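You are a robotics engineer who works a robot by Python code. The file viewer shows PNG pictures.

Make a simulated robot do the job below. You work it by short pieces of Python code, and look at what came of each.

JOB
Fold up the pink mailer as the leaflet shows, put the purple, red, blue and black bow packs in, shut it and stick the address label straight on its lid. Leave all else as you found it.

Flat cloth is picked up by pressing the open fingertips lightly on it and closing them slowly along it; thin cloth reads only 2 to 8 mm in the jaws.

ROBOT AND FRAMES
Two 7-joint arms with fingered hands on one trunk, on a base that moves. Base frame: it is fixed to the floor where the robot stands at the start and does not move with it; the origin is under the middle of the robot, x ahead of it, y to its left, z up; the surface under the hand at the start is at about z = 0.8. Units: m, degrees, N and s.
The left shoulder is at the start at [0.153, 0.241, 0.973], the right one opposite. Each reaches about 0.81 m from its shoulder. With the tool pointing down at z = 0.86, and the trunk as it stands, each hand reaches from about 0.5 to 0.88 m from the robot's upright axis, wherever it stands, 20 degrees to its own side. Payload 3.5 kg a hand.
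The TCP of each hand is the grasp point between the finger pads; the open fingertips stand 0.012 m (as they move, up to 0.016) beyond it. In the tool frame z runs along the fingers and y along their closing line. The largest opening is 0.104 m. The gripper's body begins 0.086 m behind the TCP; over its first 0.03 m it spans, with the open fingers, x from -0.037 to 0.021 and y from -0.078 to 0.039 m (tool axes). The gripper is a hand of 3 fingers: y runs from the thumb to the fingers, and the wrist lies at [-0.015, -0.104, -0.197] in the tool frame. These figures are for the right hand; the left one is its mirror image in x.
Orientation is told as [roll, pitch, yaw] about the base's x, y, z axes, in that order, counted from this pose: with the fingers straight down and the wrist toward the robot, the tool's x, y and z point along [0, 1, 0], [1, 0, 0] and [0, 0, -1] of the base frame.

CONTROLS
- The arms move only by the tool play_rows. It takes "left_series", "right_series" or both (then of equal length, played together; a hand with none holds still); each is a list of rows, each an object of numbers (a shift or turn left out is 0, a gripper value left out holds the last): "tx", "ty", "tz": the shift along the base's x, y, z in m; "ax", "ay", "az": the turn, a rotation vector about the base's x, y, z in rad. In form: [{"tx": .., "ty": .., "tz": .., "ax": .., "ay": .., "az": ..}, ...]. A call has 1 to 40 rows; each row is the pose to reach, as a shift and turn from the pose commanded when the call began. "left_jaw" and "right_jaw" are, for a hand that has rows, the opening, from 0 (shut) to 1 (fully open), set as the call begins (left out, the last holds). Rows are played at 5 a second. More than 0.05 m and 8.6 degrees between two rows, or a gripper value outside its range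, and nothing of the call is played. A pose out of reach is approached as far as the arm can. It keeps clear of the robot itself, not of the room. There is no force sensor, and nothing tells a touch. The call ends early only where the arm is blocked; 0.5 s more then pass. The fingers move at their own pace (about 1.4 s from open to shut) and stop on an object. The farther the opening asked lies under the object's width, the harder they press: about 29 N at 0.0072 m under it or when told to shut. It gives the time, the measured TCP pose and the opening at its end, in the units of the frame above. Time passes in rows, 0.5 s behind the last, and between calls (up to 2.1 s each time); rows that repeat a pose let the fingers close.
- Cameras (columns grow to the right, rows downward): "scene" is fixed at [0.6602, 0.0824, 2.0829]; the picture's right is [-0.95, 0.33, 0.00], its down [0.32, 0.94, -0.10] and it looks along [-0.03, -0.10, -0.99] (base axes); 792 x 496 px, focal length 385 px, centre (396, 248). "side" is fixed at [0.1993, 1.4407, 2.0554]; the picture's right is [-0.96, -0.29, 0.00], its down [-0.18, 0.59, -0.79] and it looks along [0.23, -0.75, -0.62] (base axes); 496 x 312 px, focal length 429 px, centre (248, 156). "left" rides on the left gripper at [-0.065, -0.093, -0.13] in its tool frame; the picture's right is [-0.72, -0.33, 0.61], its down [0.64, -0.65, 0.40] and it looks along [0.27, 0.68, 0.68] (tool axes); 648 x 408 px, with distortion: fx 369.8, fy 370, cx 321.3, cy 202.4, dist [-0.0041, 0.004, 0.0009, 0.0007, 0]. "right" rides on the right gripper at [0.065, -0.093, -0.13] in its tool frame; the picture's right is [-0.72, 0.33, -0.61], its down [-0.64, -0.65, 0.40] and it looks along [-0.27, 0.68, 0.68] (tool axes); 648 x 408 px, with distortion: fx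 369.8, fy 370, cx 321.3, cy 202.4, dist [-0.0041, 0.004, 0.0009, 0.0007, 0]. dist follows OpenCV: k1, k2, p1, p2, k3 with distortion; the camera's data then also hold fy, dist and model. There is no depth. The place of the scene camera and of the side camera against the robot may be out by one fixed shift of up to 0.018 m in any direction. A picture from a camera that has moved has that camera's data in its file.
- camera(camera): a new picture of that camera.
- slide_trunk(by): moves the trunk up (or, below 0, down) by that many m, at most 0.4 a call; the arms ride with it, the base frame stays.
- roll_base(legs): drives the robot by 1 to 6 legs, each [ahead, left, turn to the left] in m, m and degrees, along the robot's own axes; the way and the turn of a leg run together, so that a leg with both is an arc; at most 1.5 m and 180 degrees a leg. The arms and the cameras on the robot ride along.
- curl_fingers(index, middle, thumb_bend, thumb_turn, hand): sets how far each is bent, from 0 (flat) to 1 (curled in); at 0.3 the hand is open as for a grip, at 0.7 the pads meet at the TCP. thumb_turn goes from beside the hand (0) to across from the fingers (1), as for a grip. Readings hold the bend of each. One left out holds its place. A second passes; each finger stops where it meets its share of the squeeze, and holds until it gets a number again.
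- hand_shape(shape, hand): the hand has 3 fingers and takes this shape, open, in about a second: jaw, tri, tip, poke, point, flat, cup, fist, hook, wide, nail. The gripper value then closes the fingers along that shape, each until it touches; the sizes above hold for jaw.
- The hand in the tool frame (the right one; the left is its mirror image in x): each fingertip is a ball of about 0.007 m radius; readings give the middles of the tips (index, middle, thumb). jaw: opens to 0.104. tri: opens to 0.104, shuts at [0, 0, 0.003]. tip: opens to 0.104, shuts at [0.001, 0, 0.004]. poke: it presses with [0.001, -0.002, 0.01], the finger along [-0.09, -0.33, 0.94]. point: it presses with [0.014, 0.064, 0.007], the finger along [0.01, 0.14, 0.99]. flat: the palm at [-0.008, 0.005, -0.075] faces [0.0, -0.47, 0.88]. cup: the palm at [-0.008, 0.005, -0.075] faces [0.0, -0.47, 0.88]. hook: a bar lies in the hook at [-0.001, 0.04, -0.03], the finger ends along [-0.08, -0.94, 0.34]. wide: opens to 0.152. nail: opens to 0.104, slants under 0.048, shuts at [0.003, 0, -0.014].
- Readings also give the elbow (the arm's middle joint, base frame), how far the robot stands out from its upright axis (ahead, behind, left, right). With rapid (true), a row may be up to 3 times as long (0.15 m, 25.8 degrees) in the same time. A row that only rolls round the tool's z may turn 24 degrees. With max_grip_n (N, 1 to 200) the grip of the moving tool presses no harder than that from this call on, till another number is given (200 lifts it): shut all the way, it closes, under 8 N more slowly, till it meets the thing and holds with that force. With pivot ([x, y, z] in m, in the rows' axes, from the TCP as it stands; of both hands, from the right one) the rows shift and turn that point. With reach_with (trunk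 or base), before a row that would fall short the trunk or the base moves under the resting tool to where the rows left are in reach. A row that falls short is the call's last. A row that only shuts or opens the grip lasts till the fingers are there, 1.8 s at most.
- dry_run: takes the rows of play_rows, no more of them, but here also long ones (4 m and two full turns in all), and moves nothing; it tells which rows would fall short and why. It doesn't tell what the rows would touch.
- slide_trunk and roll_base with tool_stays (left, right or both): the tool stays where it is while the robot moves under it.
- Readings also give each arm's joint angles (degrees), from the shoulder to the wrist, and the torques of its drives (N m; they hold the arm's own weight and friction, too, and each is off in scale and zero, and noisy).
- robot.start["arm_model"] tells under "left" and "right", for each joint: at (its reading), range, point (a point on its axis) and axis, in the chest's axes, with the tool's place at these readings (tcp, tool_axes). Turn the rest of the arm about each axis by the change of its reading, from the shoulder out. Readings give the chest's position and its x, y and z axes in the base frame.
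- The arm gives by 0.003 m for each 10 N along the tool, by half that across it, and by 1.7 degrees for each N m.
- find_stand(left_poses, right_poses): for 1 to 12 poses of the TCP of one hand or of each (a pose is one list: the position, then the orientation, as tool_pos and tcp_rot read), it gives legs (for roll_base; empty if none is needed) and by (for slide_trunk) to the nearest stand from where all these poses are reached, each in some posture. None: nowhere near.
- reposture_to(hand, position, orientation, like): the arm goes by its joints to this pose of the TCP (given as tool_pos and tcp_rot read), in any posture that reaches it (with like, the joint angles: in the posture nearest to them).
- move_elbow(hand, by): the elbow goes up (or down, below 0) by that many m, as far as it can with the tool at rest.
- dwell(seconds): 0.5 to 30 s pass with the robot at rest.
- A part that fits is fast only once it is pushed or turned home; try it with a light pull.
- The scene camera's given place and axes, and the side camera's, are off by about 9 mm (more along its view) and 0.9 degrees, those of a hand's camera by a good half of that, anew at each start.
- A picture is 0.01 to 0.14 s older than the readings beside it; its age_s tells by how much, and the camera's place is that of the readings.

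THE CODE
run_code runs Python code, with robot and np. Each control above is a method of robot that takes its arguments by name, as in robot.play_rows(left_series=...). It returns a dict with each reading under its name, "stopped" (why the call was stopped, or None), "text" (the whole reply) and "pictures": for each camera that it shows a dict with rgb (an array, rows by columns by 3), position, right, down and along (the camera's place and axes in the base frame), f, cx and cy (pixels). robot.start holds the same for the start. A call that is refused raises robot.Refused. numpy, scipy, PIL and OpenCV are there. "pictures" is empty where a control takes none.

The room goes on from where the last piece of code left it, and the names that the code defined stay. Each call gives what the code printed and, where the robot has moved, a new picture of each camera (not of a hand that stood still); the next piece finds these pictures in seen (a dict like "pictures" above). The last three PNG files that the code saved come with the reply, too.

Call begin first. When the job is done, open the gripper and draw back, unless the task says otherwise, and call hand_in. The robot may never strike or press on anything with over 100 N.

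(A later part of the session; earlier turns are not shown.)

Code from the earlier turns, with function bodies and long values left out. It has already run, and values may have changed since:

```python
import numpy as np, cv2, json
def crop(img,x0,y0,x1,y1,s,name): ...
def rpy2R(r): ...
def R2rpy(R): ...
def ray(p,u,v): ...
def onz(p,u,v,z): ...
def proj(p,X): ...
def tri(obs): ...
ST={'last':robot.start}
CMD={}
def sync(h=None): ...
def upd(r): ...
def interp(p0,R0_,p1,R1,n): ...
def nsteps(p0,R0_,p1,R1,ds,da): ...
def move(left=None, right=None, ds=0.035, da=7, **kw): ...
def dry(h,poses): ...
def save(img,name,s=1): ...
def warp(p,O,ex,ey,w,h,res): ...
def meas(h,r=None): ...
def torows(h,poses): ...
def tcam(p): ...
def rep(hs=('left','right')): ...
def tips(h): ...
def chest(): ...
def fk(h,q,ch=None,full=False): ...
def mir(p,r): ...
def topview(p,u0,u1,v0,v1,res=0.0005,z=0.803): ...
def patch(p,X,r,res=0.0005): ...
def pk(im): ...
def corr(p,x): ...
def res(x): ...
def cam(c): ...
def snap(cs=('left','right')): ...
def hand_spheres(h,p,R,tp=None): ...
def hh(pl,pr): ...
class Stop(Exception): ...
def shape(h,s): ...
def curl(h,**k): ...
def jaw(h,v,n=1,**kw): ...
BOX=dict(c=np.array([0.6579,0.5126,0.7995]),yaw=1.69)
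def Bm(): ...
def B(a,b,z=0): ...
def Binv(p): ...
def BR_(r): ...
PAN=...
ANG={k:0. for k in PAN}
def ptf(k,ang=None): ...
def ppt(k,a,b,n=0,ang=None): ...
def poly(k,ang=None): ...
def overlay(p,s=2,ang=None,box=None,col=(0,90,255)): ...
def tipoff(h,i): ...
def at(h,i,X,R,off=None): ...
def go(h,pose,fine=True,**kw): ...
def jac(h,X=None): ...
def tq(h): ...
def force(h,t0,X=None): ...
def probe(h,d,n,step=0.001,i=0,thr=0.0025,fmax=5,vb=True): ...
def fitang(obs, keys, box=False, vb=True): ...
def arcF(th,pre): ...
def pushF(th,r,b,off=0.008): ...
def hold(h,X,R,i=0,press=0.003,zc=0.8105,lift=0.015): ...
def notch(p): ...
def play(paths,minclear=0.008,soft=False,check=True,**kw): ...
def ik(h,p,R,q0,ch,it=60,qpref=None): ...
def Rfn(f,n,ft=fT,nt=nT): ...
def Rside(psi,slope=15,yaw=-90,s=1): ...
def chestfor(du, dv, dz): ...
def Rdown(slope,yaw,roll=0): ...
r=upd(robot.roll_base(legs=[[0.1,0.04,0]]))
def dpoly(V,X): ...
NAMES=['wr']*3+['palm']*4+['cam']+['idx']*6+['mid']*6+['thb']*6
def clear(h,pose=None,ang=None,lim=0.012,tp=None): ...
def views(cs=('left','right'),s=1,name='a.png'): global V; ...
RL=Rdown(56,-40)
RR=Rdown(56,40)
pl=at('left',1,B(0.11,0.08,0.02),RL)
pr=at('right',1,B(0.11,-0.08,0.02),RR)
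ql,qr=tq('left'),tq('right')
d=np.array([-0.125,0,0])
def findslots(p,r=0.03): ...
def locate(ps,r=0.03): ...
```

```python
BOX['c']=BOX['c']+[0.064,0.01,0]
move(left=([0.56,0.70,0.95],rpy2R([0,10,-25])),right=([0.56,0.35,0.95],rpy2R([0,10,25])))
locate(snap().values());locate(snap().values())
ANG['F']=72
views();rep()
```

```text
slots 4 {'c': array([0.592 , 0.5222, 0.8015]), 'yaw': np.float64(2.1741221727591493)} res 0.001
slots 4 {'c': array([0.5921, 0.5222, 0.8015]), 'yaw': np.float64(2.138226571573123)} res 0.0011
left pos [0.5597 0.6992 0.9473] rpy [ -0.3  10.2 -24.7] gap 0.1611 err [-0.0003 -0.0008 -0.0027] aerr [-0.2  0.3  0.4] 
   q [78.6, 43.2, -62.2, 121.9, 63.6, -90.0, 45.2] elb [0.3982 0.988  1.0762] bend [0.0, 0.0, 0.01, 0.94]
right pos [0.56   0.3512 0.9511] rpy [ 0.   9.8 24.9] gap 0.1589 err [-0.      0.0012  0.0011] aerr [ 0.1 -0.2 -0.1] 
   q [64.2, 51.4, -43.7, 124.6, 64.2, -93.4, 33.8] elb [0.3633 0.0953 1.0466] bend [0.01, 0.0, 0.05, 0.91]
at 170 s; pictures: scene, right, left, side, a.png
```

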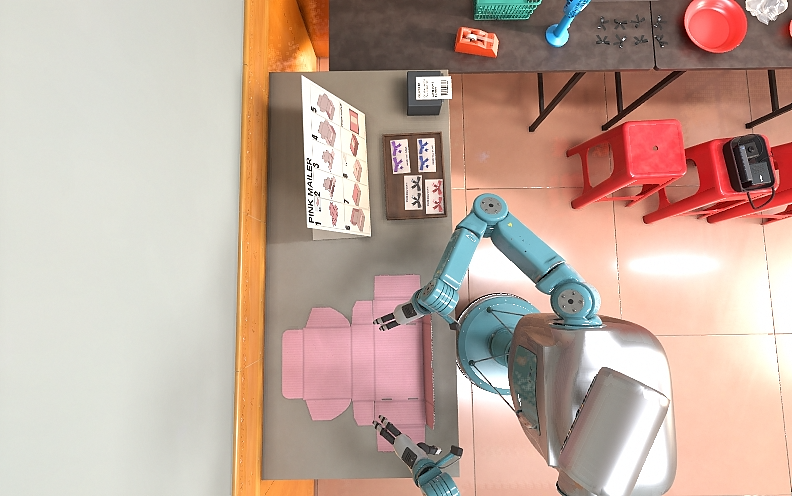

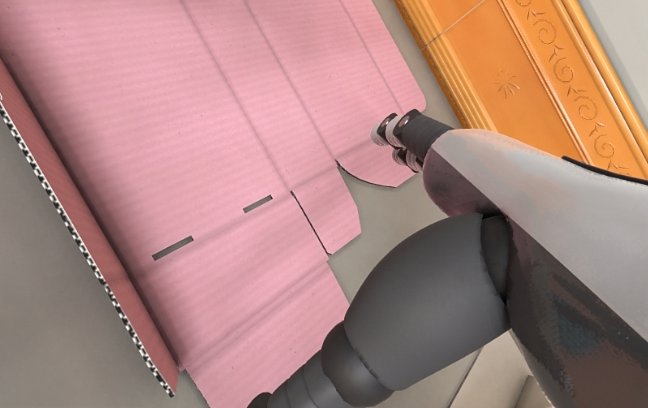

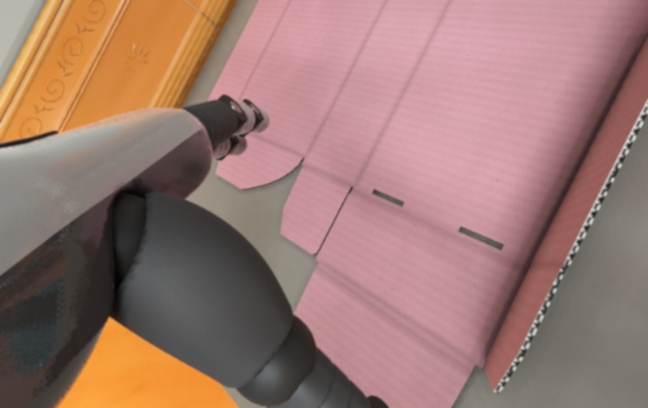

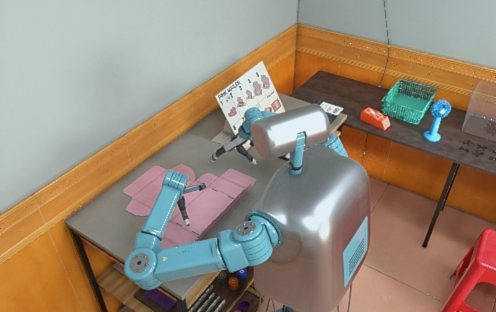

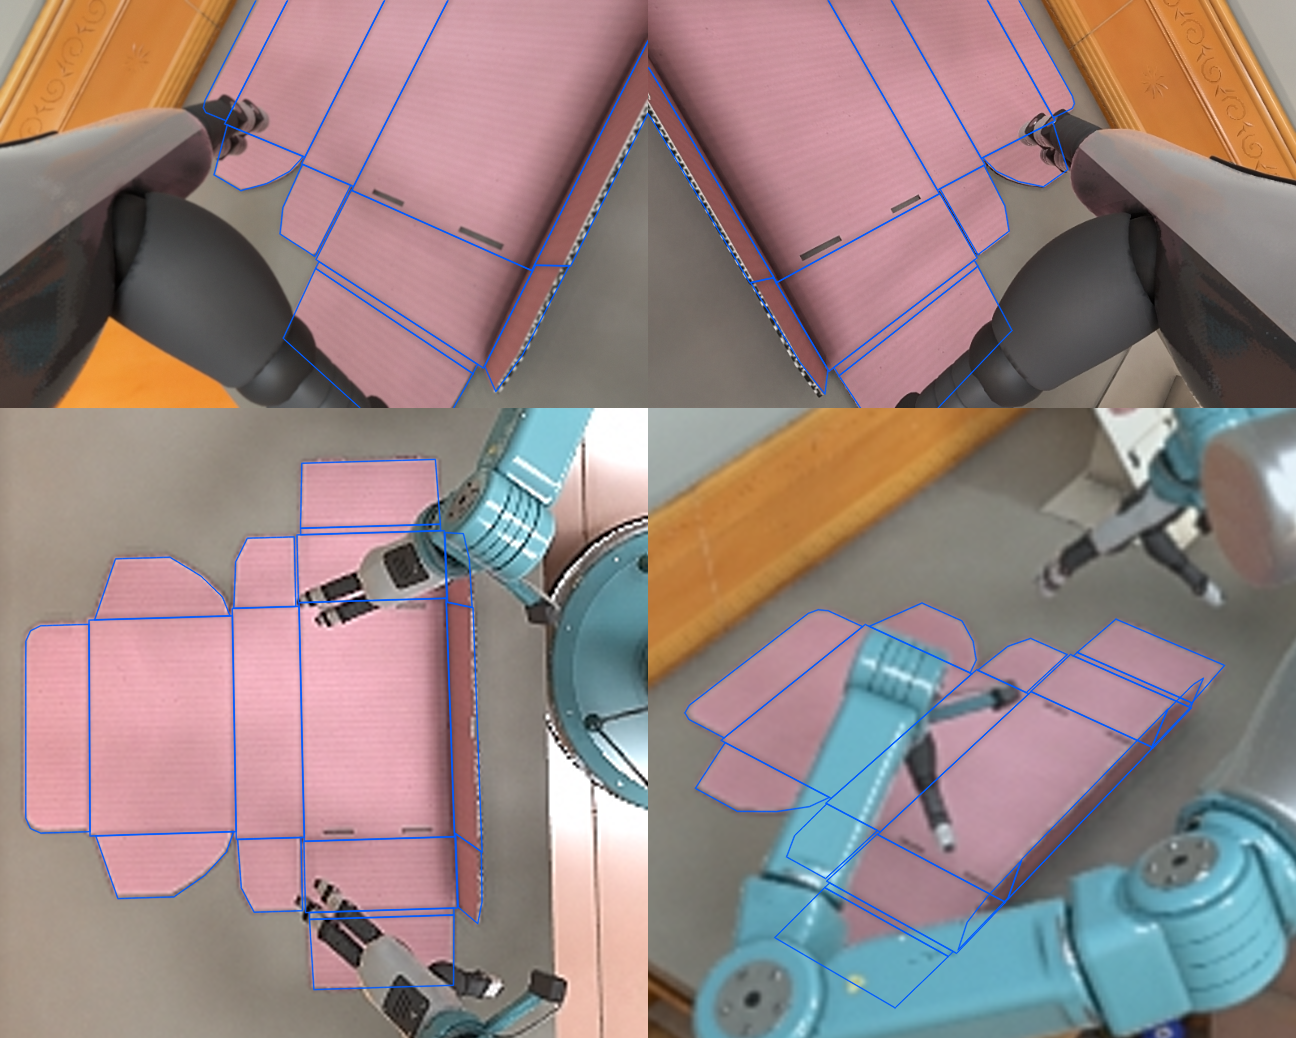

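```python
RL=Bm()@Rdown(56,-85);RR=Bm()@Rdown(56,85)
pl=at('left',1,B(-0.035,0.07,0.011),RL);pr=at('right',1,B(-0.035,-0.07,0.011),RR)
print(clear('left',pl),clear('right',pr),hh(pl,pr))
pl2=at('left',1,B(-0.055,0.07,0.011),RL);pr2=at('right',1,B(-0.055,-0.07,0.011),RR)
print(clear('left',pl2),clear('right',pr2))
up=lambda p,z:(p[0]+[0,0,z],p[1])
for h,p in (('left',pl),('right',pr)):
    print(dry(h,[up(p,0.08),p,(p[0]+[-0.085,0,0],p[1])]))
```

```text
['floor-mid19 3', 'table-mid19 6'] ['floor-mid19 3', 'table-mid19 6'] 0.12600000000000006
['floor-mid19 3', 'F-idx13 -1', 'eFL-idx9 10', 'table-mid19 6'] ['floor-mid19 3', 'F-idx13 -3', 'eFR-idx9 10', 'table-mid19 6']
every row is in reach
left fingertips at the last pose, as now bent (base frame): [[0.611, 0.424, 0.82], [0.632, 0.412, 0.811], [0.651, 0.592, 0.85]]
every row is in reach
right fingertips at the last pose, as now bent (base frame): [[0.569, 0.279, 0.818], [0.593, 0.278, 0.811], [0.51, 0.117, 0.847]]
at 170 s; pictures: scene, side
```

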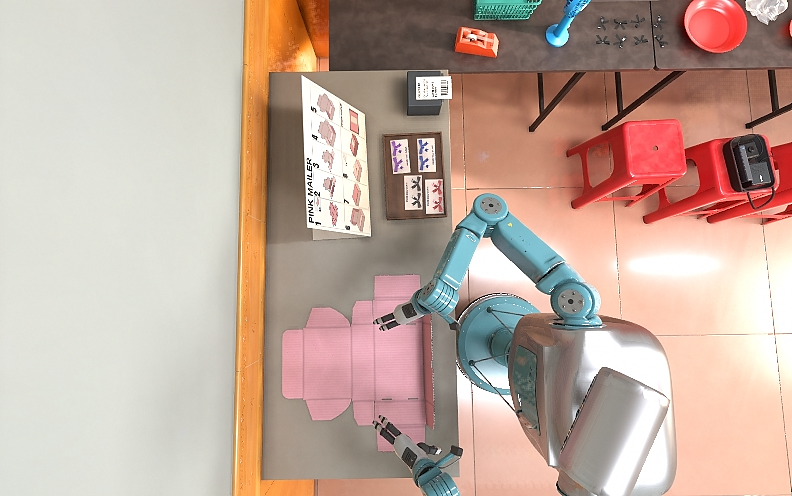

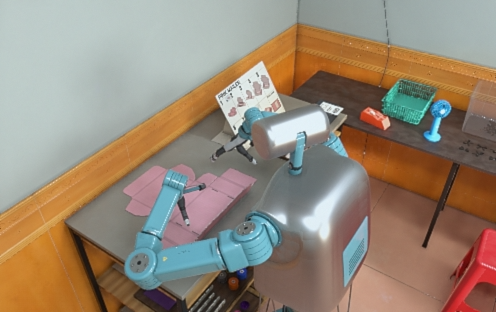

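```python
move(left=[up(pl,0.08),pl],right=[up(pr,0.08),pr])
tl,tr=tips('left')[0],tips('right')[0];print(tl,tr)
move(left=(CMD['left'][0]+[0.453-tl[0],0,0],None),right=(CMD['right'][0]+[0.453-tr[0],0,0],None),ds=0.008)
move(left=[(CMD['left'][0]+[0.015,0,0],None),(CMD['left'][0]+[0.02,0,0.08],None)],right=[(CMD['right'][0]+[0.015,0,0],None),(CMD['right'][0]+[0.02,0,0.08],None)])
BOX['c'][0]=0.53;BOX['yaw']=0
move(left=([0.52,0.70,0.96],rpy2R([0,10,-35])),right=([0.52,0.35,0.96],rpy2R([0,10,35])))
locate(snap().values());locate(snap().values())
views();rep()
```

```text
[0.5318 0.5956 0.8206] [0.5355 0.4448 0.8186]
slots 4 {'c': array([0.5307, 0.5209, 0.8015]), 'yaw': np.float64(1.505011503272766)} res 0.0012
slots 4 {'c': array([0.5308, 0.5208, 0.8015]), 'yaw': np.float64(1.467247696798727)} res 0.0011
left pos [0.5196 0.7002 0.9579] rpy [ -0.5   9.9 -34.8] gap 0.1601 err [-0.0004  0.0002 -0.0021] aerr [-0.5  0.2  0.3] 
   q [78.7, 46.9, -60.8, 129.3, 69.2, -88.6, 40.1] elb [0.3879 1.0024 1.0799] bend [0.01, 0.0, 0.01, 0.94]
right pos [0.5211 0.3509 0.9576] rpy [ 0.3  9.9 35. ] gap 0.1615 err [ 0.0011  0.0009 -0.0024] aerr [ 0.3  0.1 -0.1] 
   q [63.2, 56.6, -41.6, 131.3, 72.2, -91.0, 28.0] elb [0.3427 0.0739 1.0565] bend [0.0, 0.0, 0.04, 0.91]
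at 180 s; pictures: scene, right, left, side, a.png
```

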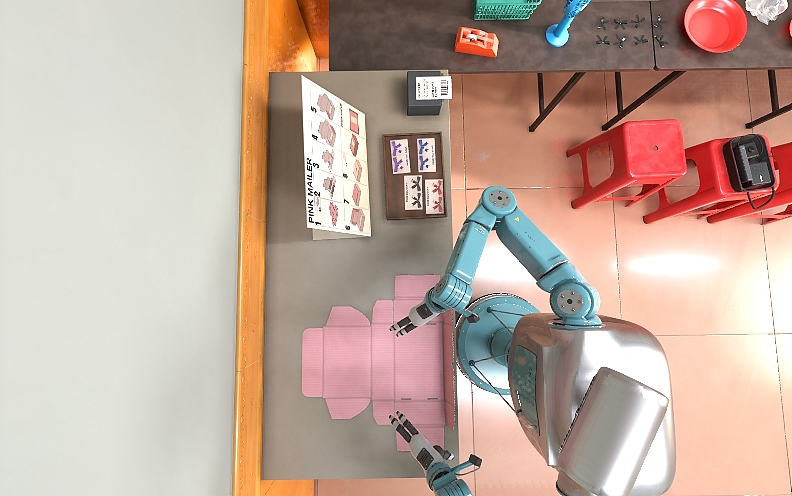

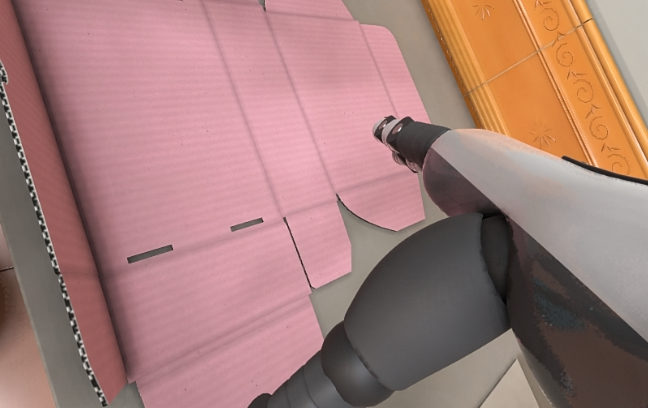

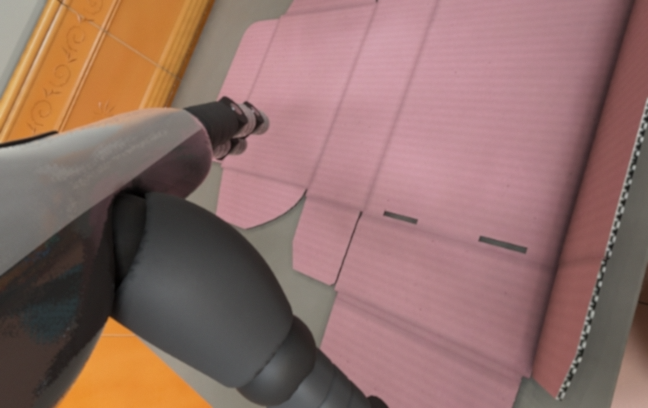

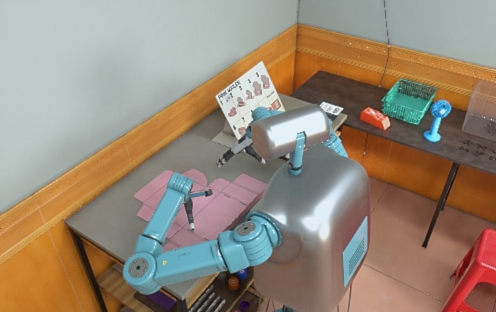

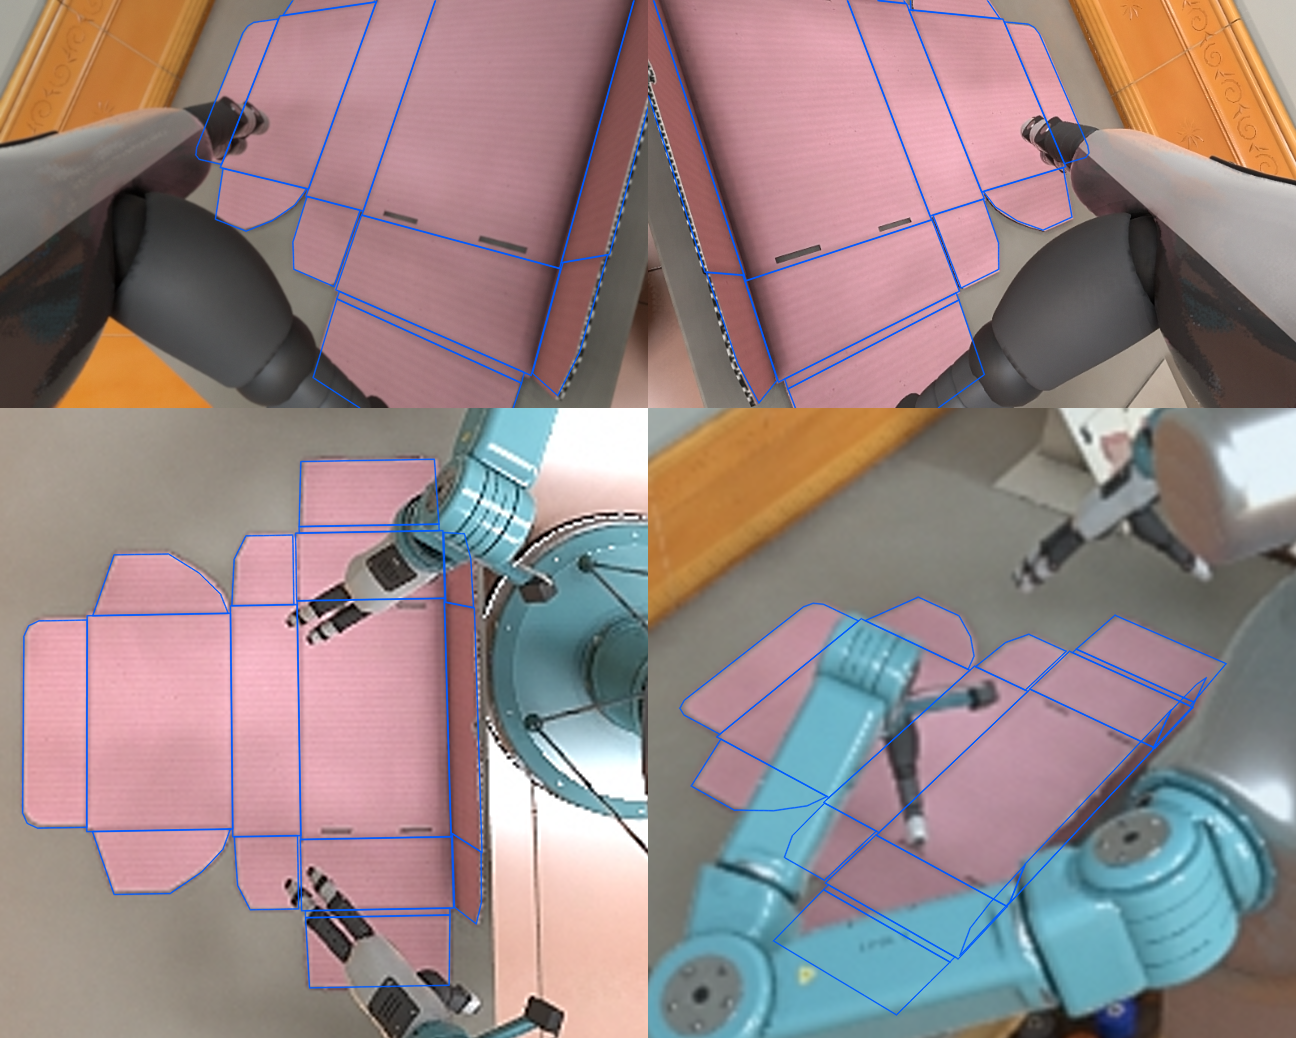

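```python
def nailmode(h):
    shape(h,'nail');shape(h,'nail');jaw(h,0.3)
    for _ in range(3): r=curl(h,index=0,middle=0)
    print(h,r[h+'_bend'],r[h+'_fingertips'])
def flatmode(h,turn=1,tb=0):
    shape(h,'flat')
    for _ in range(2): r=curl(h,index=0,middle=0,thumb_bend=tb,thumb_turn=turn)
    print(h,r[h+'_bend'],r[h+'_fingertips'])
def press(h,X,R,i=1,n=0.004,zc=0.8095,via=0.05,vb=True):
    X=np.array(X,float);p=at(h,i,[X[0],X[1],zc+0.008],R)
    if vb: print('clear',clear(h,p))
    go(h,[up(p,via),p] if via else p)
    q0=tq(h)
    move(**{h:(CMD[h][0]+[0,0,-0.008-n],None)},ds=0.004)
    print('press',Binv(tips(h)[i]),'F',force(h,q0,tips(h)[i]).round(1))
nailmode('left')
RR=Bm()@Rdown(60,65)
press('right',B(0.11,-0.01),RR,n=0.005)
OFFL=tipoff('left',2).copy();RL=BR_([0,-4,-90])
p=at('left',2,B(0.108,0.212,0.016),RL);print(clear('left',p),hh(p,CMD['right']),dry('left',[up(p,0.06),p]))
go('left',[up(p,0.06),p])
probe('left',[0,0,-1],16,i=2,fmax=3,thr=0.003)
```

```text
left [0.0, 0.07, 0.44, 1.0] [[-0.012, 0.0959, -0.0236], [0.0112, 0.0969, -0.0128], [-0.0022, -0.0222, -0.0149]]
clear ['K-mid19 8', 'table-mid19 11']
press [ 0.1102 -0.0097  0.0063] F [-1.2 -2.7  5.3]
['table-thb25 11'] 0.08473209734667027 every row is in reach
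left fingertips at the last pose, as now bent (base frame): [[0.789, 0.388, 0.834], [0.808, 0.372, 0.829], [0.833, 0.499, 0.817]]
0 tip [0.631  0.7361 0.8172] lag -0.0003 F [-0.2 -0.3  0.1]
1 tip [0.6327 0.7355 0.8167] lag 0.0002 F [-0.5  0.2  0.5]
2 tip [0.6318 0.7373 0.8151] lag -0.0003 F [-0.3 -0.2  0.4]
3 tip [0.6323 0.7369 0.8148] lag 0.0003 F [-0.1 -0.  -0. ]
4 tip [0.6324 0.7356 0.8132] lag -0.0003 F [-0.4 -0.2 -0.2]
5 tip [0.6343 0.7355 0.8125] lag 0.0000 F [-0.4  0.3  0.8]
6 tip [0.6325 0.7368 0.8125] lag 0.0010 F [-0.3 -0.  -0.2]
7 tip [0.6328 0.7383 0.8119] lag 0.0014 F [-0.5  0.3  0.8]
8 tip [0.6331 0.7377 0.8098] lag 0.0003 F [-0.1 -0.  -0.1]
9 tip [0.6329 0.7374 0.8093] lag 0.0008 F [-0.1  0.1  0.6]
10 tip [0.6329 0.737  0.8079] lag 0.0004 F [-0.1 -0.1  0.4]
11 tip [0.634  0.7378 0.8072] lag 0.0008 F [ 0.2 -0.3  2.1]
12 tip [0.6338 0.7378 0.8071] lag 0.0017 F [-0.1  0.3  4. ]
at 203 s; pictures: scene, right, left, side
```

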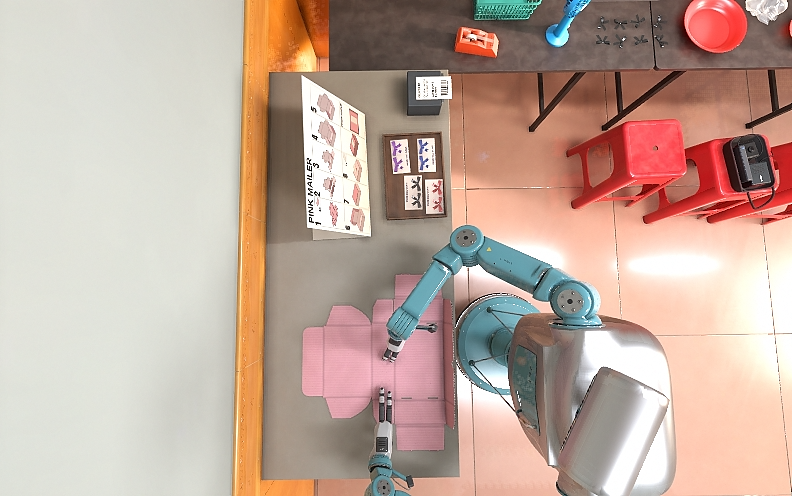

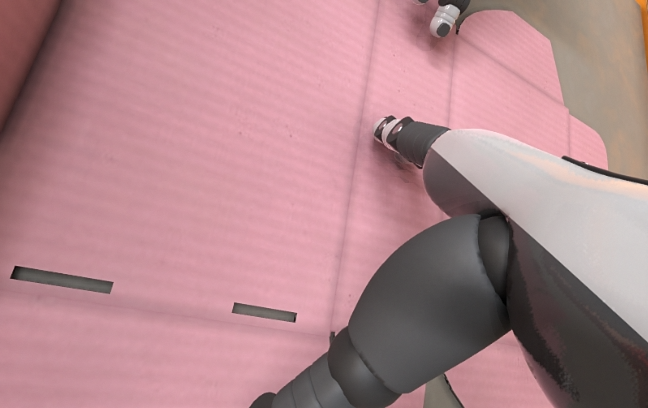

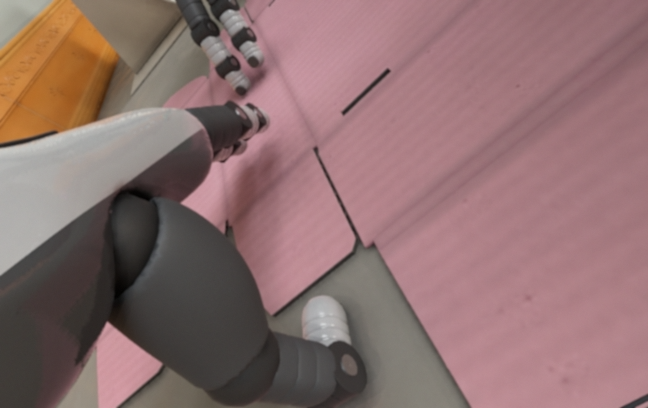

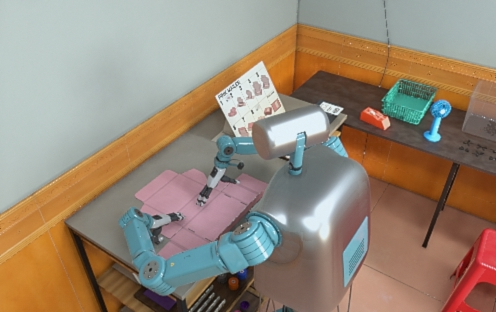

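```python
def edgearc(h,a,bc,s,L,R,off,ths,pre,z0):
    out=[]
    for th in ths:
        t=np.radians(th);LL=L-pre
        out.append(at(h,2,B(a,s*(bc+LL*np.cos(t)+0.005),LL*np.sin(t)+z0),R,off))
    return out
z0=Binv(CMD['left'][0]+RL@OFFL)[2]+0.001;print(z0)
move(left=edgearc('left',0.108,0.1205,1,0.0745,RL,OFFL,[0],0.005,z0)[0],ds=0.003)
print(Binv(tips('left')[2]),tipoff('left',2));i1=cam('left')['rgb']
play({'left':edgearc('left',0.108,0.1205,1,0.0745,RL,OFFL,np.arange(2,21,2),0.005,z0)})
print(Binv(tips('left')[2]),tipoff('left',2));i2=cam('left')['rgb']
play({'left':edgearc('left',0.108,0.1205,1,0.0745,RL,OFFL,np.arange(22,41,2),0.005,z0)})
print(Binv(tips('left')[2]),tipoff('left',2));i3=cam('left')['rgb']
move(left=edgearc('left',0.108,0.1205,1,0.0745,RL,OFFL,[30],-0.025,z0)[0],ds=0.005)
ANG['eKL']=15
save(np.vstack([np.hstack([i1,i2]),np.hstack([i3,overlay(cam('left'),1)])]),'a.png')
```

```text
0.004000000000000003
[0.1066 0.1997 0.0064] [-0.0008 -0.0241 -0.0148]
[0.1077 0.1922 0.0289] [-0.0019 -0.0234 -0.0154]
[0.1065 0.1833 0.0493] [-0.0019 -0.0234 -0.0154]
at 212 s; pictures: scene, left, side, a.png
```

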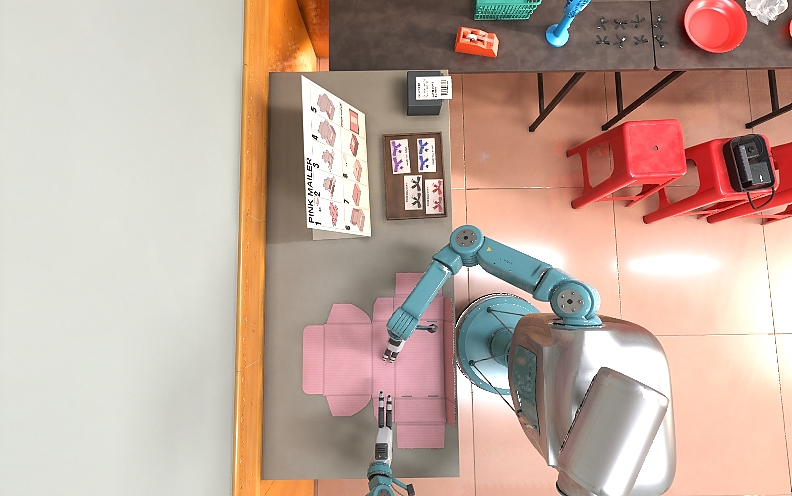

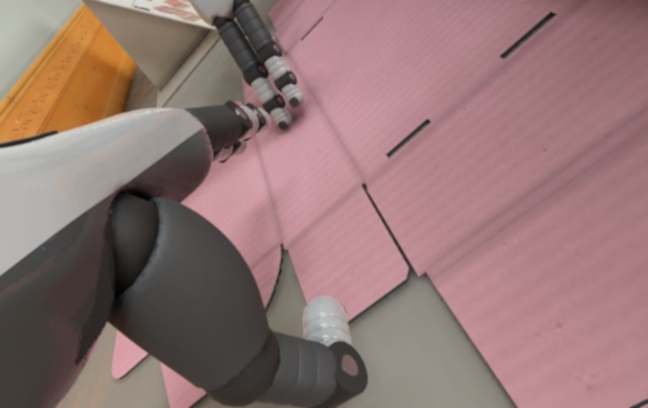

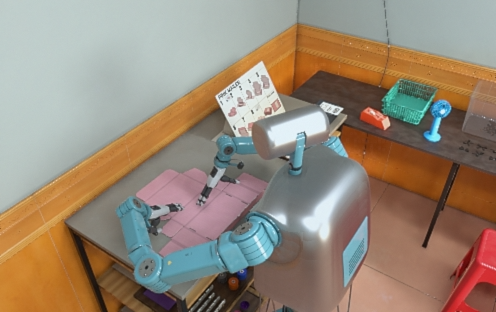

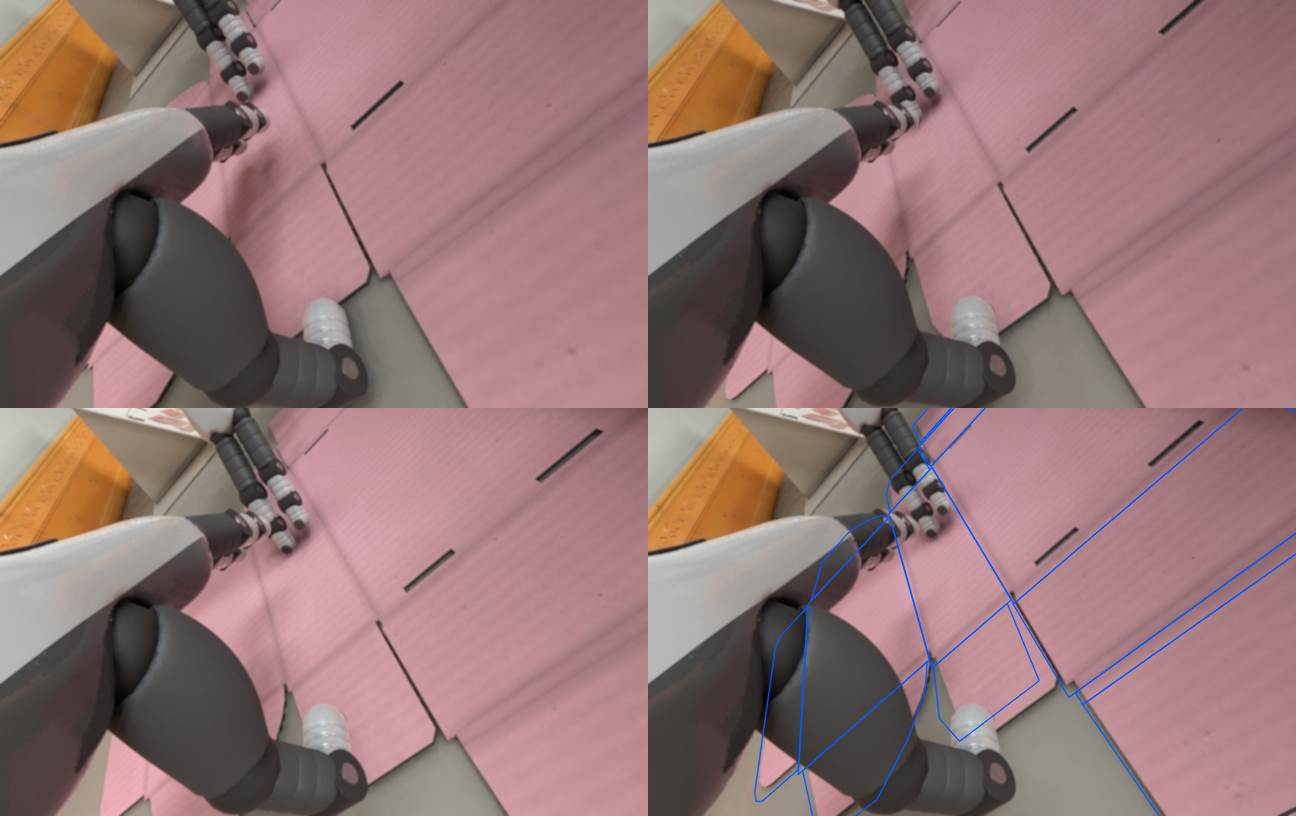

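```python
q0=tq('right');move(right=(CMD['right'][0]+[0,0,-0.005],None),ds=0.003);print('extra F',force('right',q0,tips('right')[1]),tipoff('right',1),Binv(tips('right')[1]))
locate(snap().values())
p=at('left',2,B(0.108,0.21,0.012),RL,OFFL);go('left',p)
move(left=at('left',2,B(0.108,0.21,0.003),RL,OFFL),ds=0.003)
q0=tq('left');print(Binv(tips('left')[2]))
for k in range(9):
    move(left=(CMD['left'][0]+Bm()@[0,-0.003,0],None))
    F=force('left',q0,tips('left')[2]);print(Binv(tips('left')[2]),tipoff('left',2),F.round(1),Binv(CMD['left'][0]+RL@OFFL))
    if F[1]>5.5: break
save(overlay(cam('left'),2),'a.png')
```

```text
extra F [-0.1501 -1.3309  1.7478] [-0.0098  0.1085 -0.0226] [ 0.1112 -0.0077  0.0063]
slots 2 {'c': array([0.5284, 0.5142, 0.8015]), 'yaw': np.float64(1.5833726181342773)} res 0.001
[0.1112 0.2108 0.0057]
[0.1112 0.2089 0.007 ] [-0.0011 -0.0243 -0.0154] [ 0.   2.7 -0. ] [0.108 0.207 0.003]
[0.1111 0.2066 0.0065] [-0.0011 -0.0243 -0.0154] [-0.7  2.8  2.1] [0.108 0.204 0.003]
[0.1119 0.2035 0.0071] [-0.0011 -0.0243 -0.0154] [-0.4  2.6  1.6] [0.108 0.201 0.003]
[0.1108 0.2011 0.0061] [-0.0011 -0.0243 -0.0154] [-0.   3.2  1.3] [0.108 0.198 0.003]
[0.1106 0.2016 0.0061] [-0.0011 -0.0263 -0.015 ] [-0.8  5.   2.3] [0.108 0.195 0.003]
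[0.1116 0.1967 0.0056] [-0.0009 -0.0252 -0.0145] [-0.7  4.7  3.7] [0.108 0.192 0.003]
[0.1112 0.1962 0.0064] [-0.0006 -0.0263 -0.0153] [-1.1  6.8  4.3] [0.108 0.189 0.003]
at 220 s; pictures: scene, right, left, side, a.png
```

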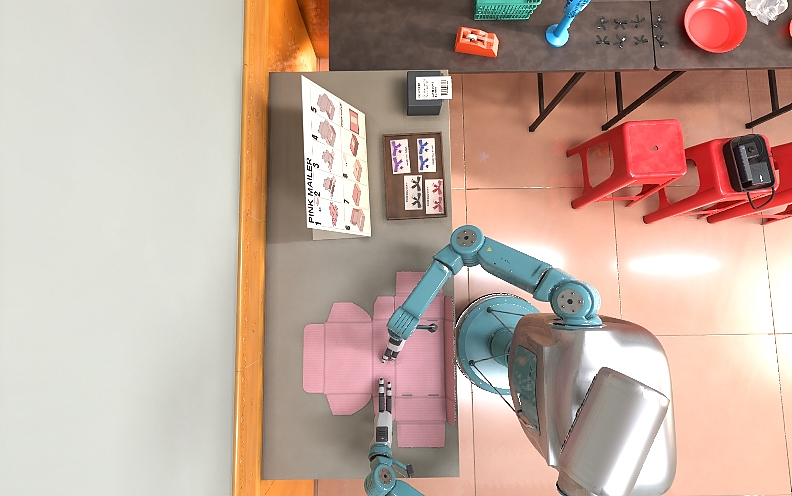

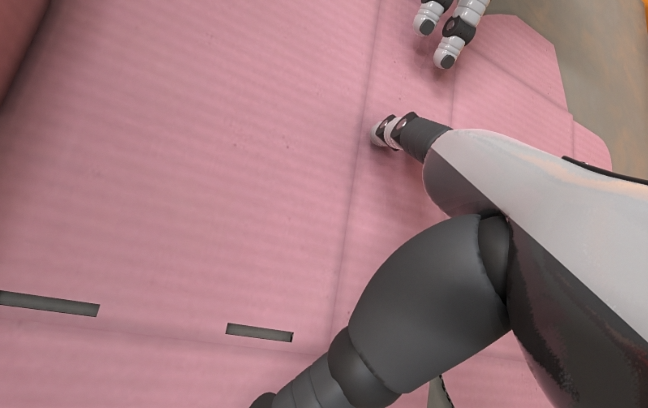

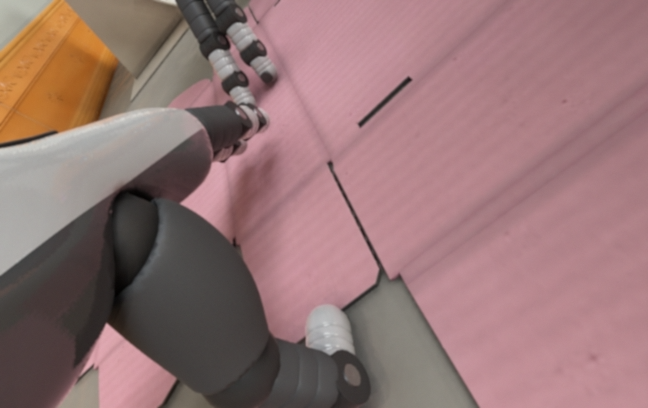

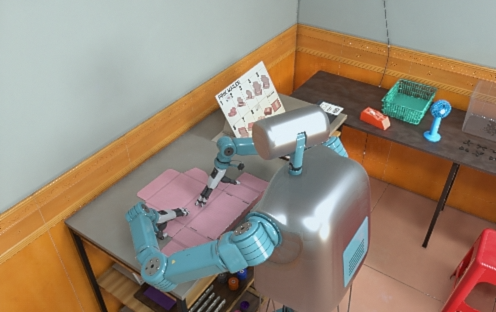

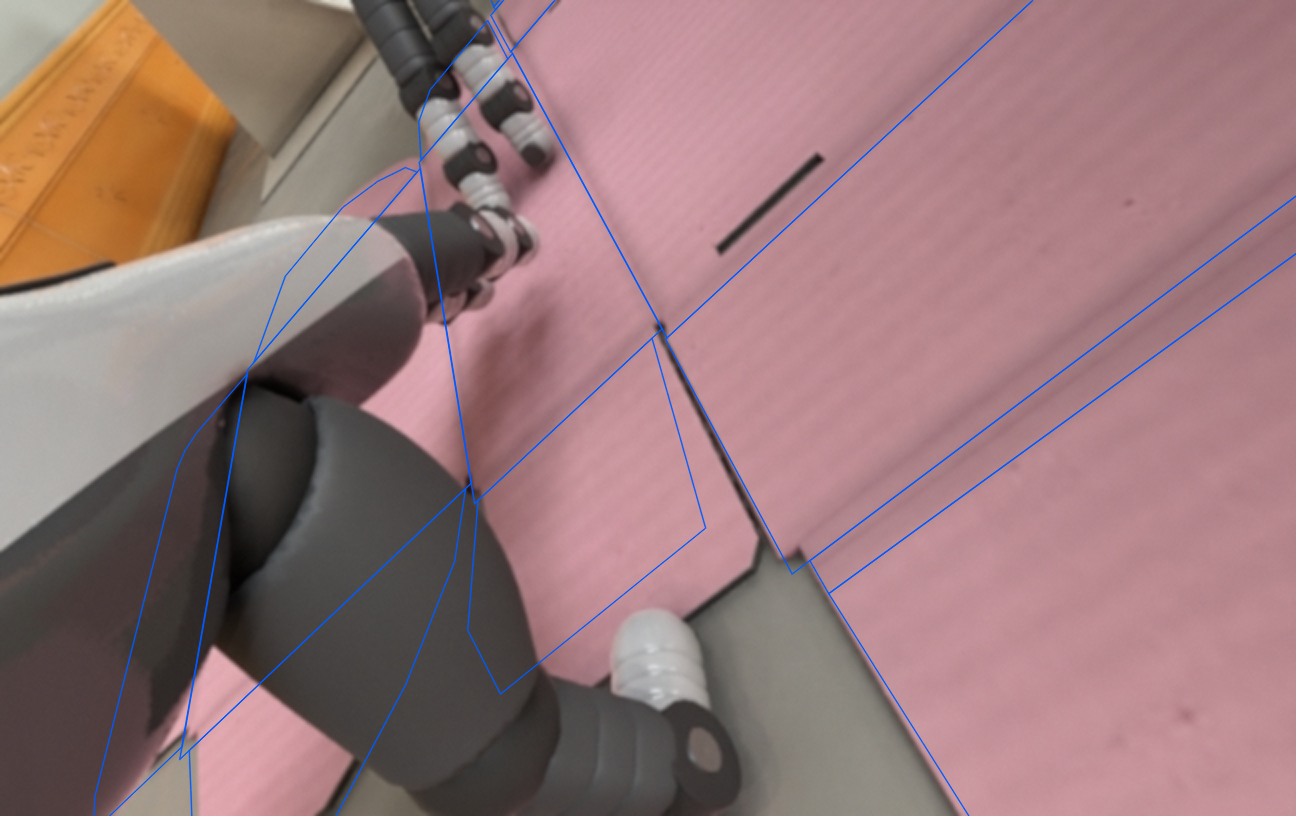

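```python
ANG['eKL']=0
ims=[]
for ths,pre in (([1,2,3,4,5],0.013),([7,9,11,13,15],0.014),([17,19,21,23,25],0.015)):
    play({'left':edgearc('left',0.108,0.1205,1,0.0745,RL,OFFL,ths,pre,0.003)})
    print(Binv(tips('left')[2]),tipoff('left',2));ims.append(cam('left')['rgb'])
save(np.vstack([np.hstack(ims[:2]),np.hstack([ims[2],cam('right')['rgb']])]),'a.png')
```

```text
[0.111  0.19   0.0076] [-0.0002 -0.0247 -0.0147]
[0.1098 0.1878 0.0197] [-0.0013 -0.0259 -0.015 ]
[0.1102 0.1866 0.0272] [-0.0009 -0.028  -0.0132]
at 225 s; pictures: scene, left, side, a.png
```

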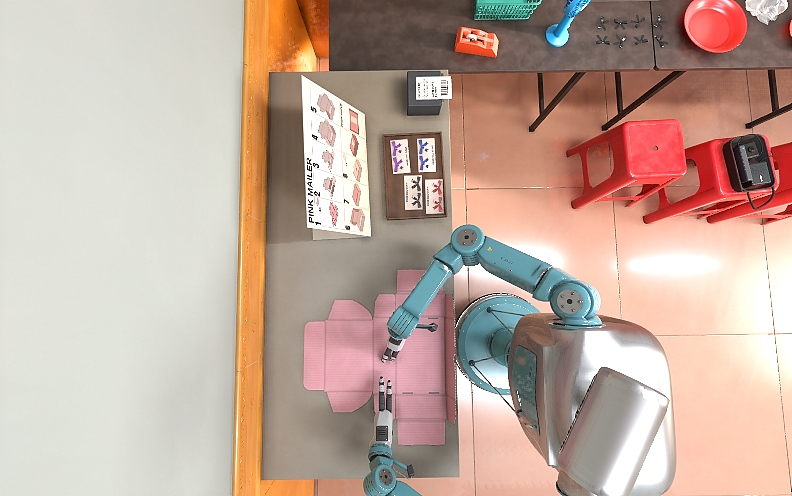

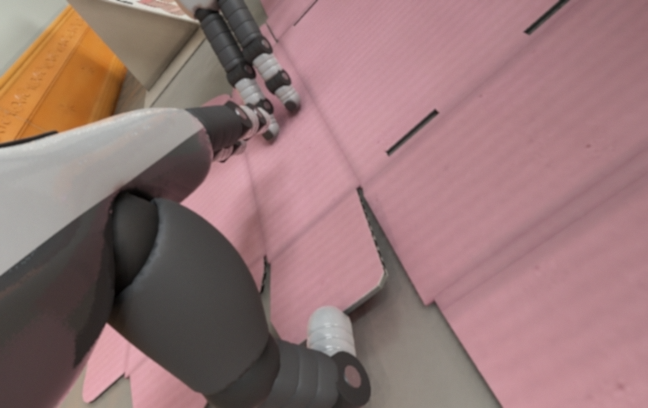

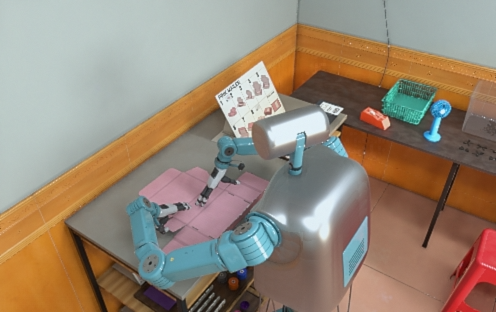

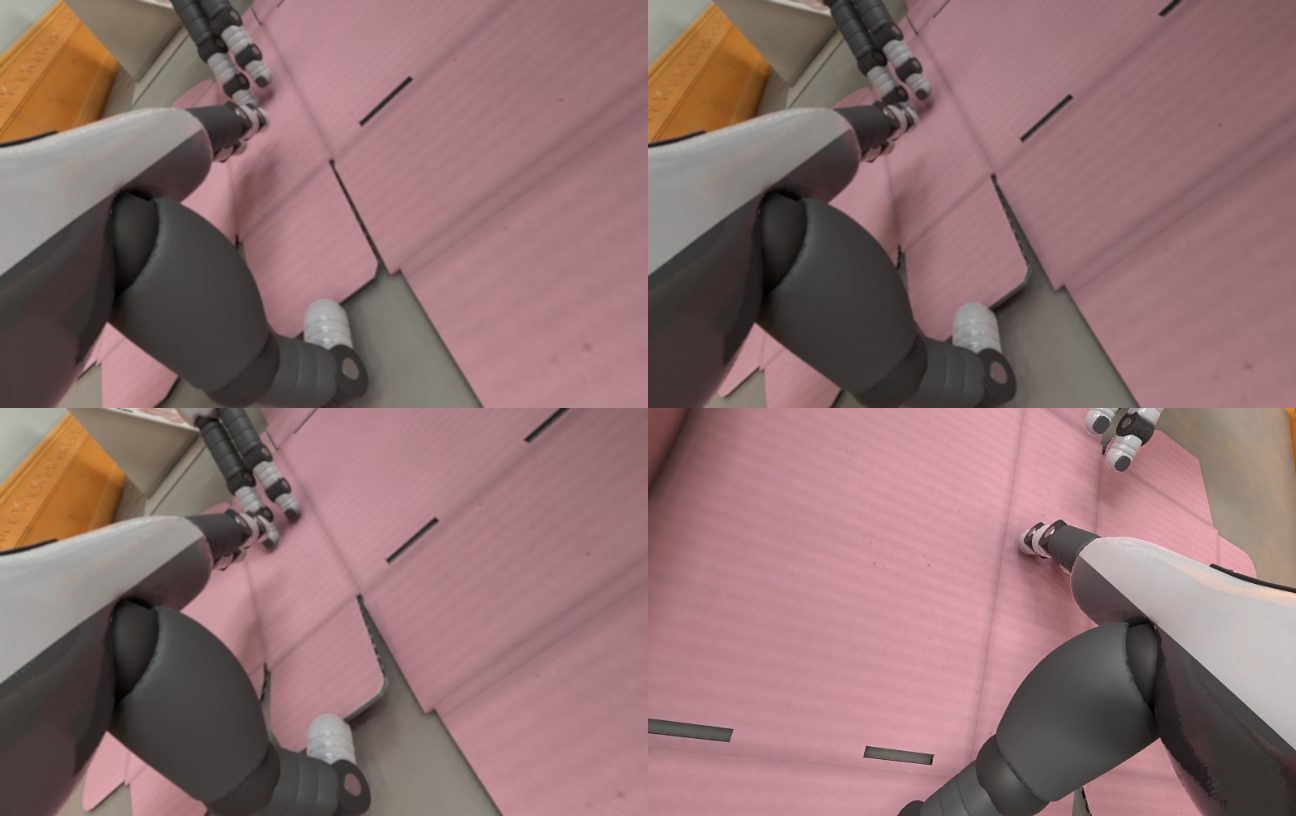

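```python
ims=[]
for ths,pre in (([28,31,34,37],0.014),([40,43,46,49],0.013)):
    play({'left':edgearc('left',0.108,0.1205,1,0.0745,RL,OFFL,ths,pre,0.003)})
    print(Binv(tips('left')[2]),tipoff('left',2));ims.append(cam('left')['rgb'])
move(left=at('left',2,B(0.108,0.215,0.035),RL,OFFL),ds=0.005)
locate(snap().values())
ANG['eKL']=15
save(np.vstack([np.hstack(ims[:2]),np.hstack([overlay(cam('left'),1),cam('right')['rgb']])]),'a.png')
```

```text
[0.1105 0.1769 0.0388] [-0.0014 -0.0242 -0.0155]
[0.1099 0.1684 0.0514] [-0.0014 -0.0242 -0.0155]
slots: 1
at 231 s; pictures: scene, right, left, side, a.png
```

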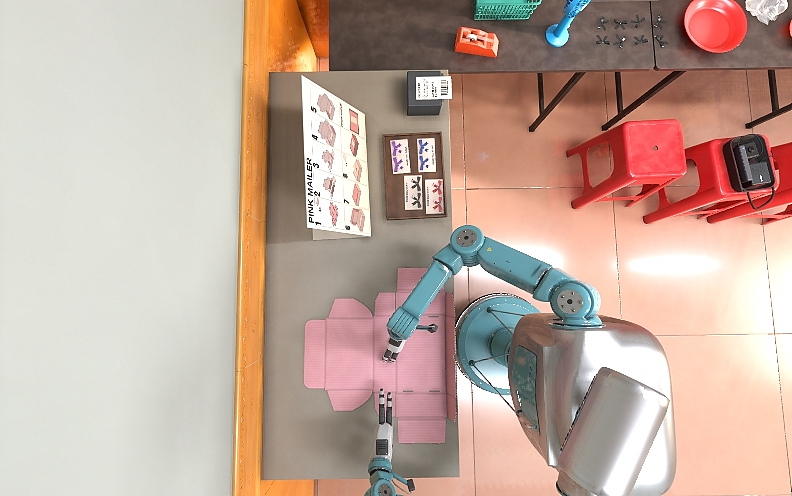

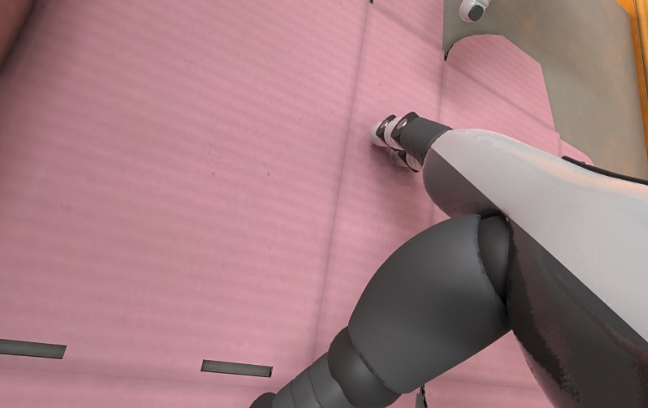

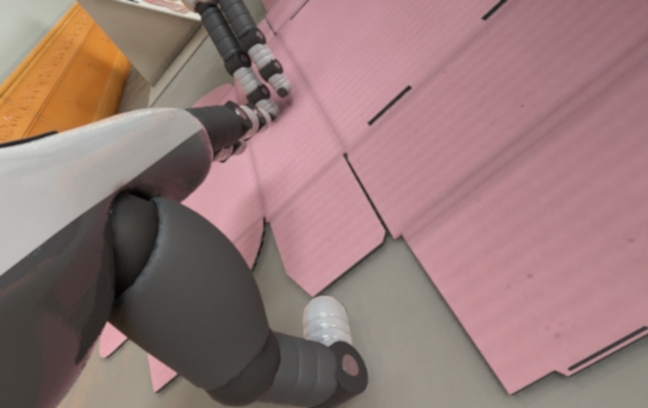

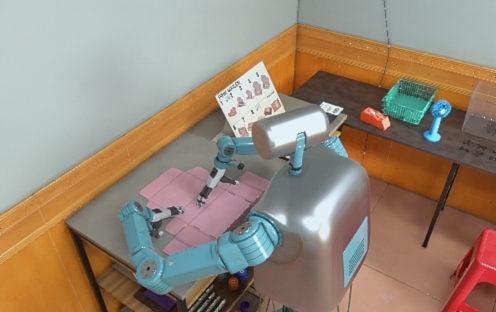

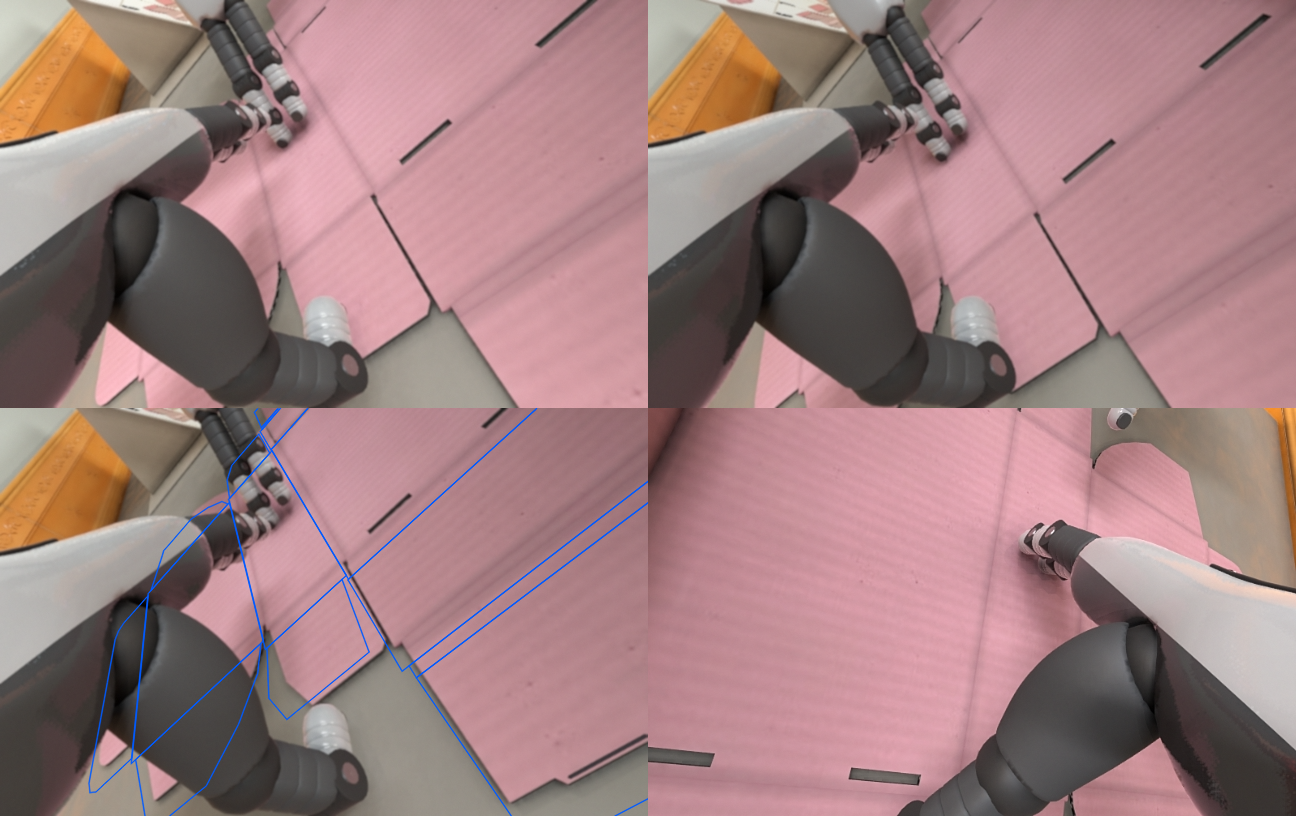

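```python
move(right=up(CMD['right'],0.06));
shape('right','poke');shape('right','poke');print(ST['last']['right_fingertips'])
BOX['c']=BOX['c']+[0,-0.012,0]
move(left=up(CMD['left'],0.03))
locate(snap().values());locate(snap().values())
RR=BR_([0,-15,60])
p=at('right',0,B(0.11,-0.03,0.018),RR);go('right',p);q0=tq('right')
move(right=up(CMD['right'],-0.009),ds=0.004)
for k in range(6):
    move(right=up(CMD['right'],-0.002));F=force('right',q0,tips('right')[0])
    print(Binv(tips('right')[0]),tipoff('right',0),F.round(1),(meas('right')[0]-CMD['right'][0]).round(4))
    if F[2]>15: break
```

```text
[[-0.0021, 0.025, 0.0067], [-0.0089, -0.0038, -0.0474], [0.0142, 0.0226, -0.0121]]
slots 3 {'c': array([0.5235, 0.4938, 0.8015]), 'yaw': np.float64(1.389514662474473)} res 0.0024
slots 3 {'c': array([0.5234, 0.4938, 0.8015]), 'yaw': np.float64(1.407373060316178)} res 0.0024
[ 0.1103 -0.0304  0.0072] [-0.0021  0.025   0.0067] [-0.2 -0.9  3.9] [ 0.0002 -0.0003  0.0001]
[ 0.1072 -0.0342  0.0072] [-0.0014  0.017   0.0071] [1.1 0.8 7.2] [0.0015 0.0021 0.0045]
[ 0.0831 -0.0625  0.0103] [ 0.005  -0.0175 -0.0055] [ 0.3  1.6 11.5] [0.0013 0.0023 0.0066]
[ 0.0821 -0.063   0.01  ] [ 0.0057 -0.0187 -0.0061] [ 0.1  1.4 14.2] [0.0017 0.0025 0.008 ]
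[ 0.082  -0.0634  0.0101] [ 0.0057 -0.0187 -0.0061] [-2.8 -2.6 19.4] [0.0016 0.0021 0.0101]
at 241 s; pictures: scene, right, left, side
```

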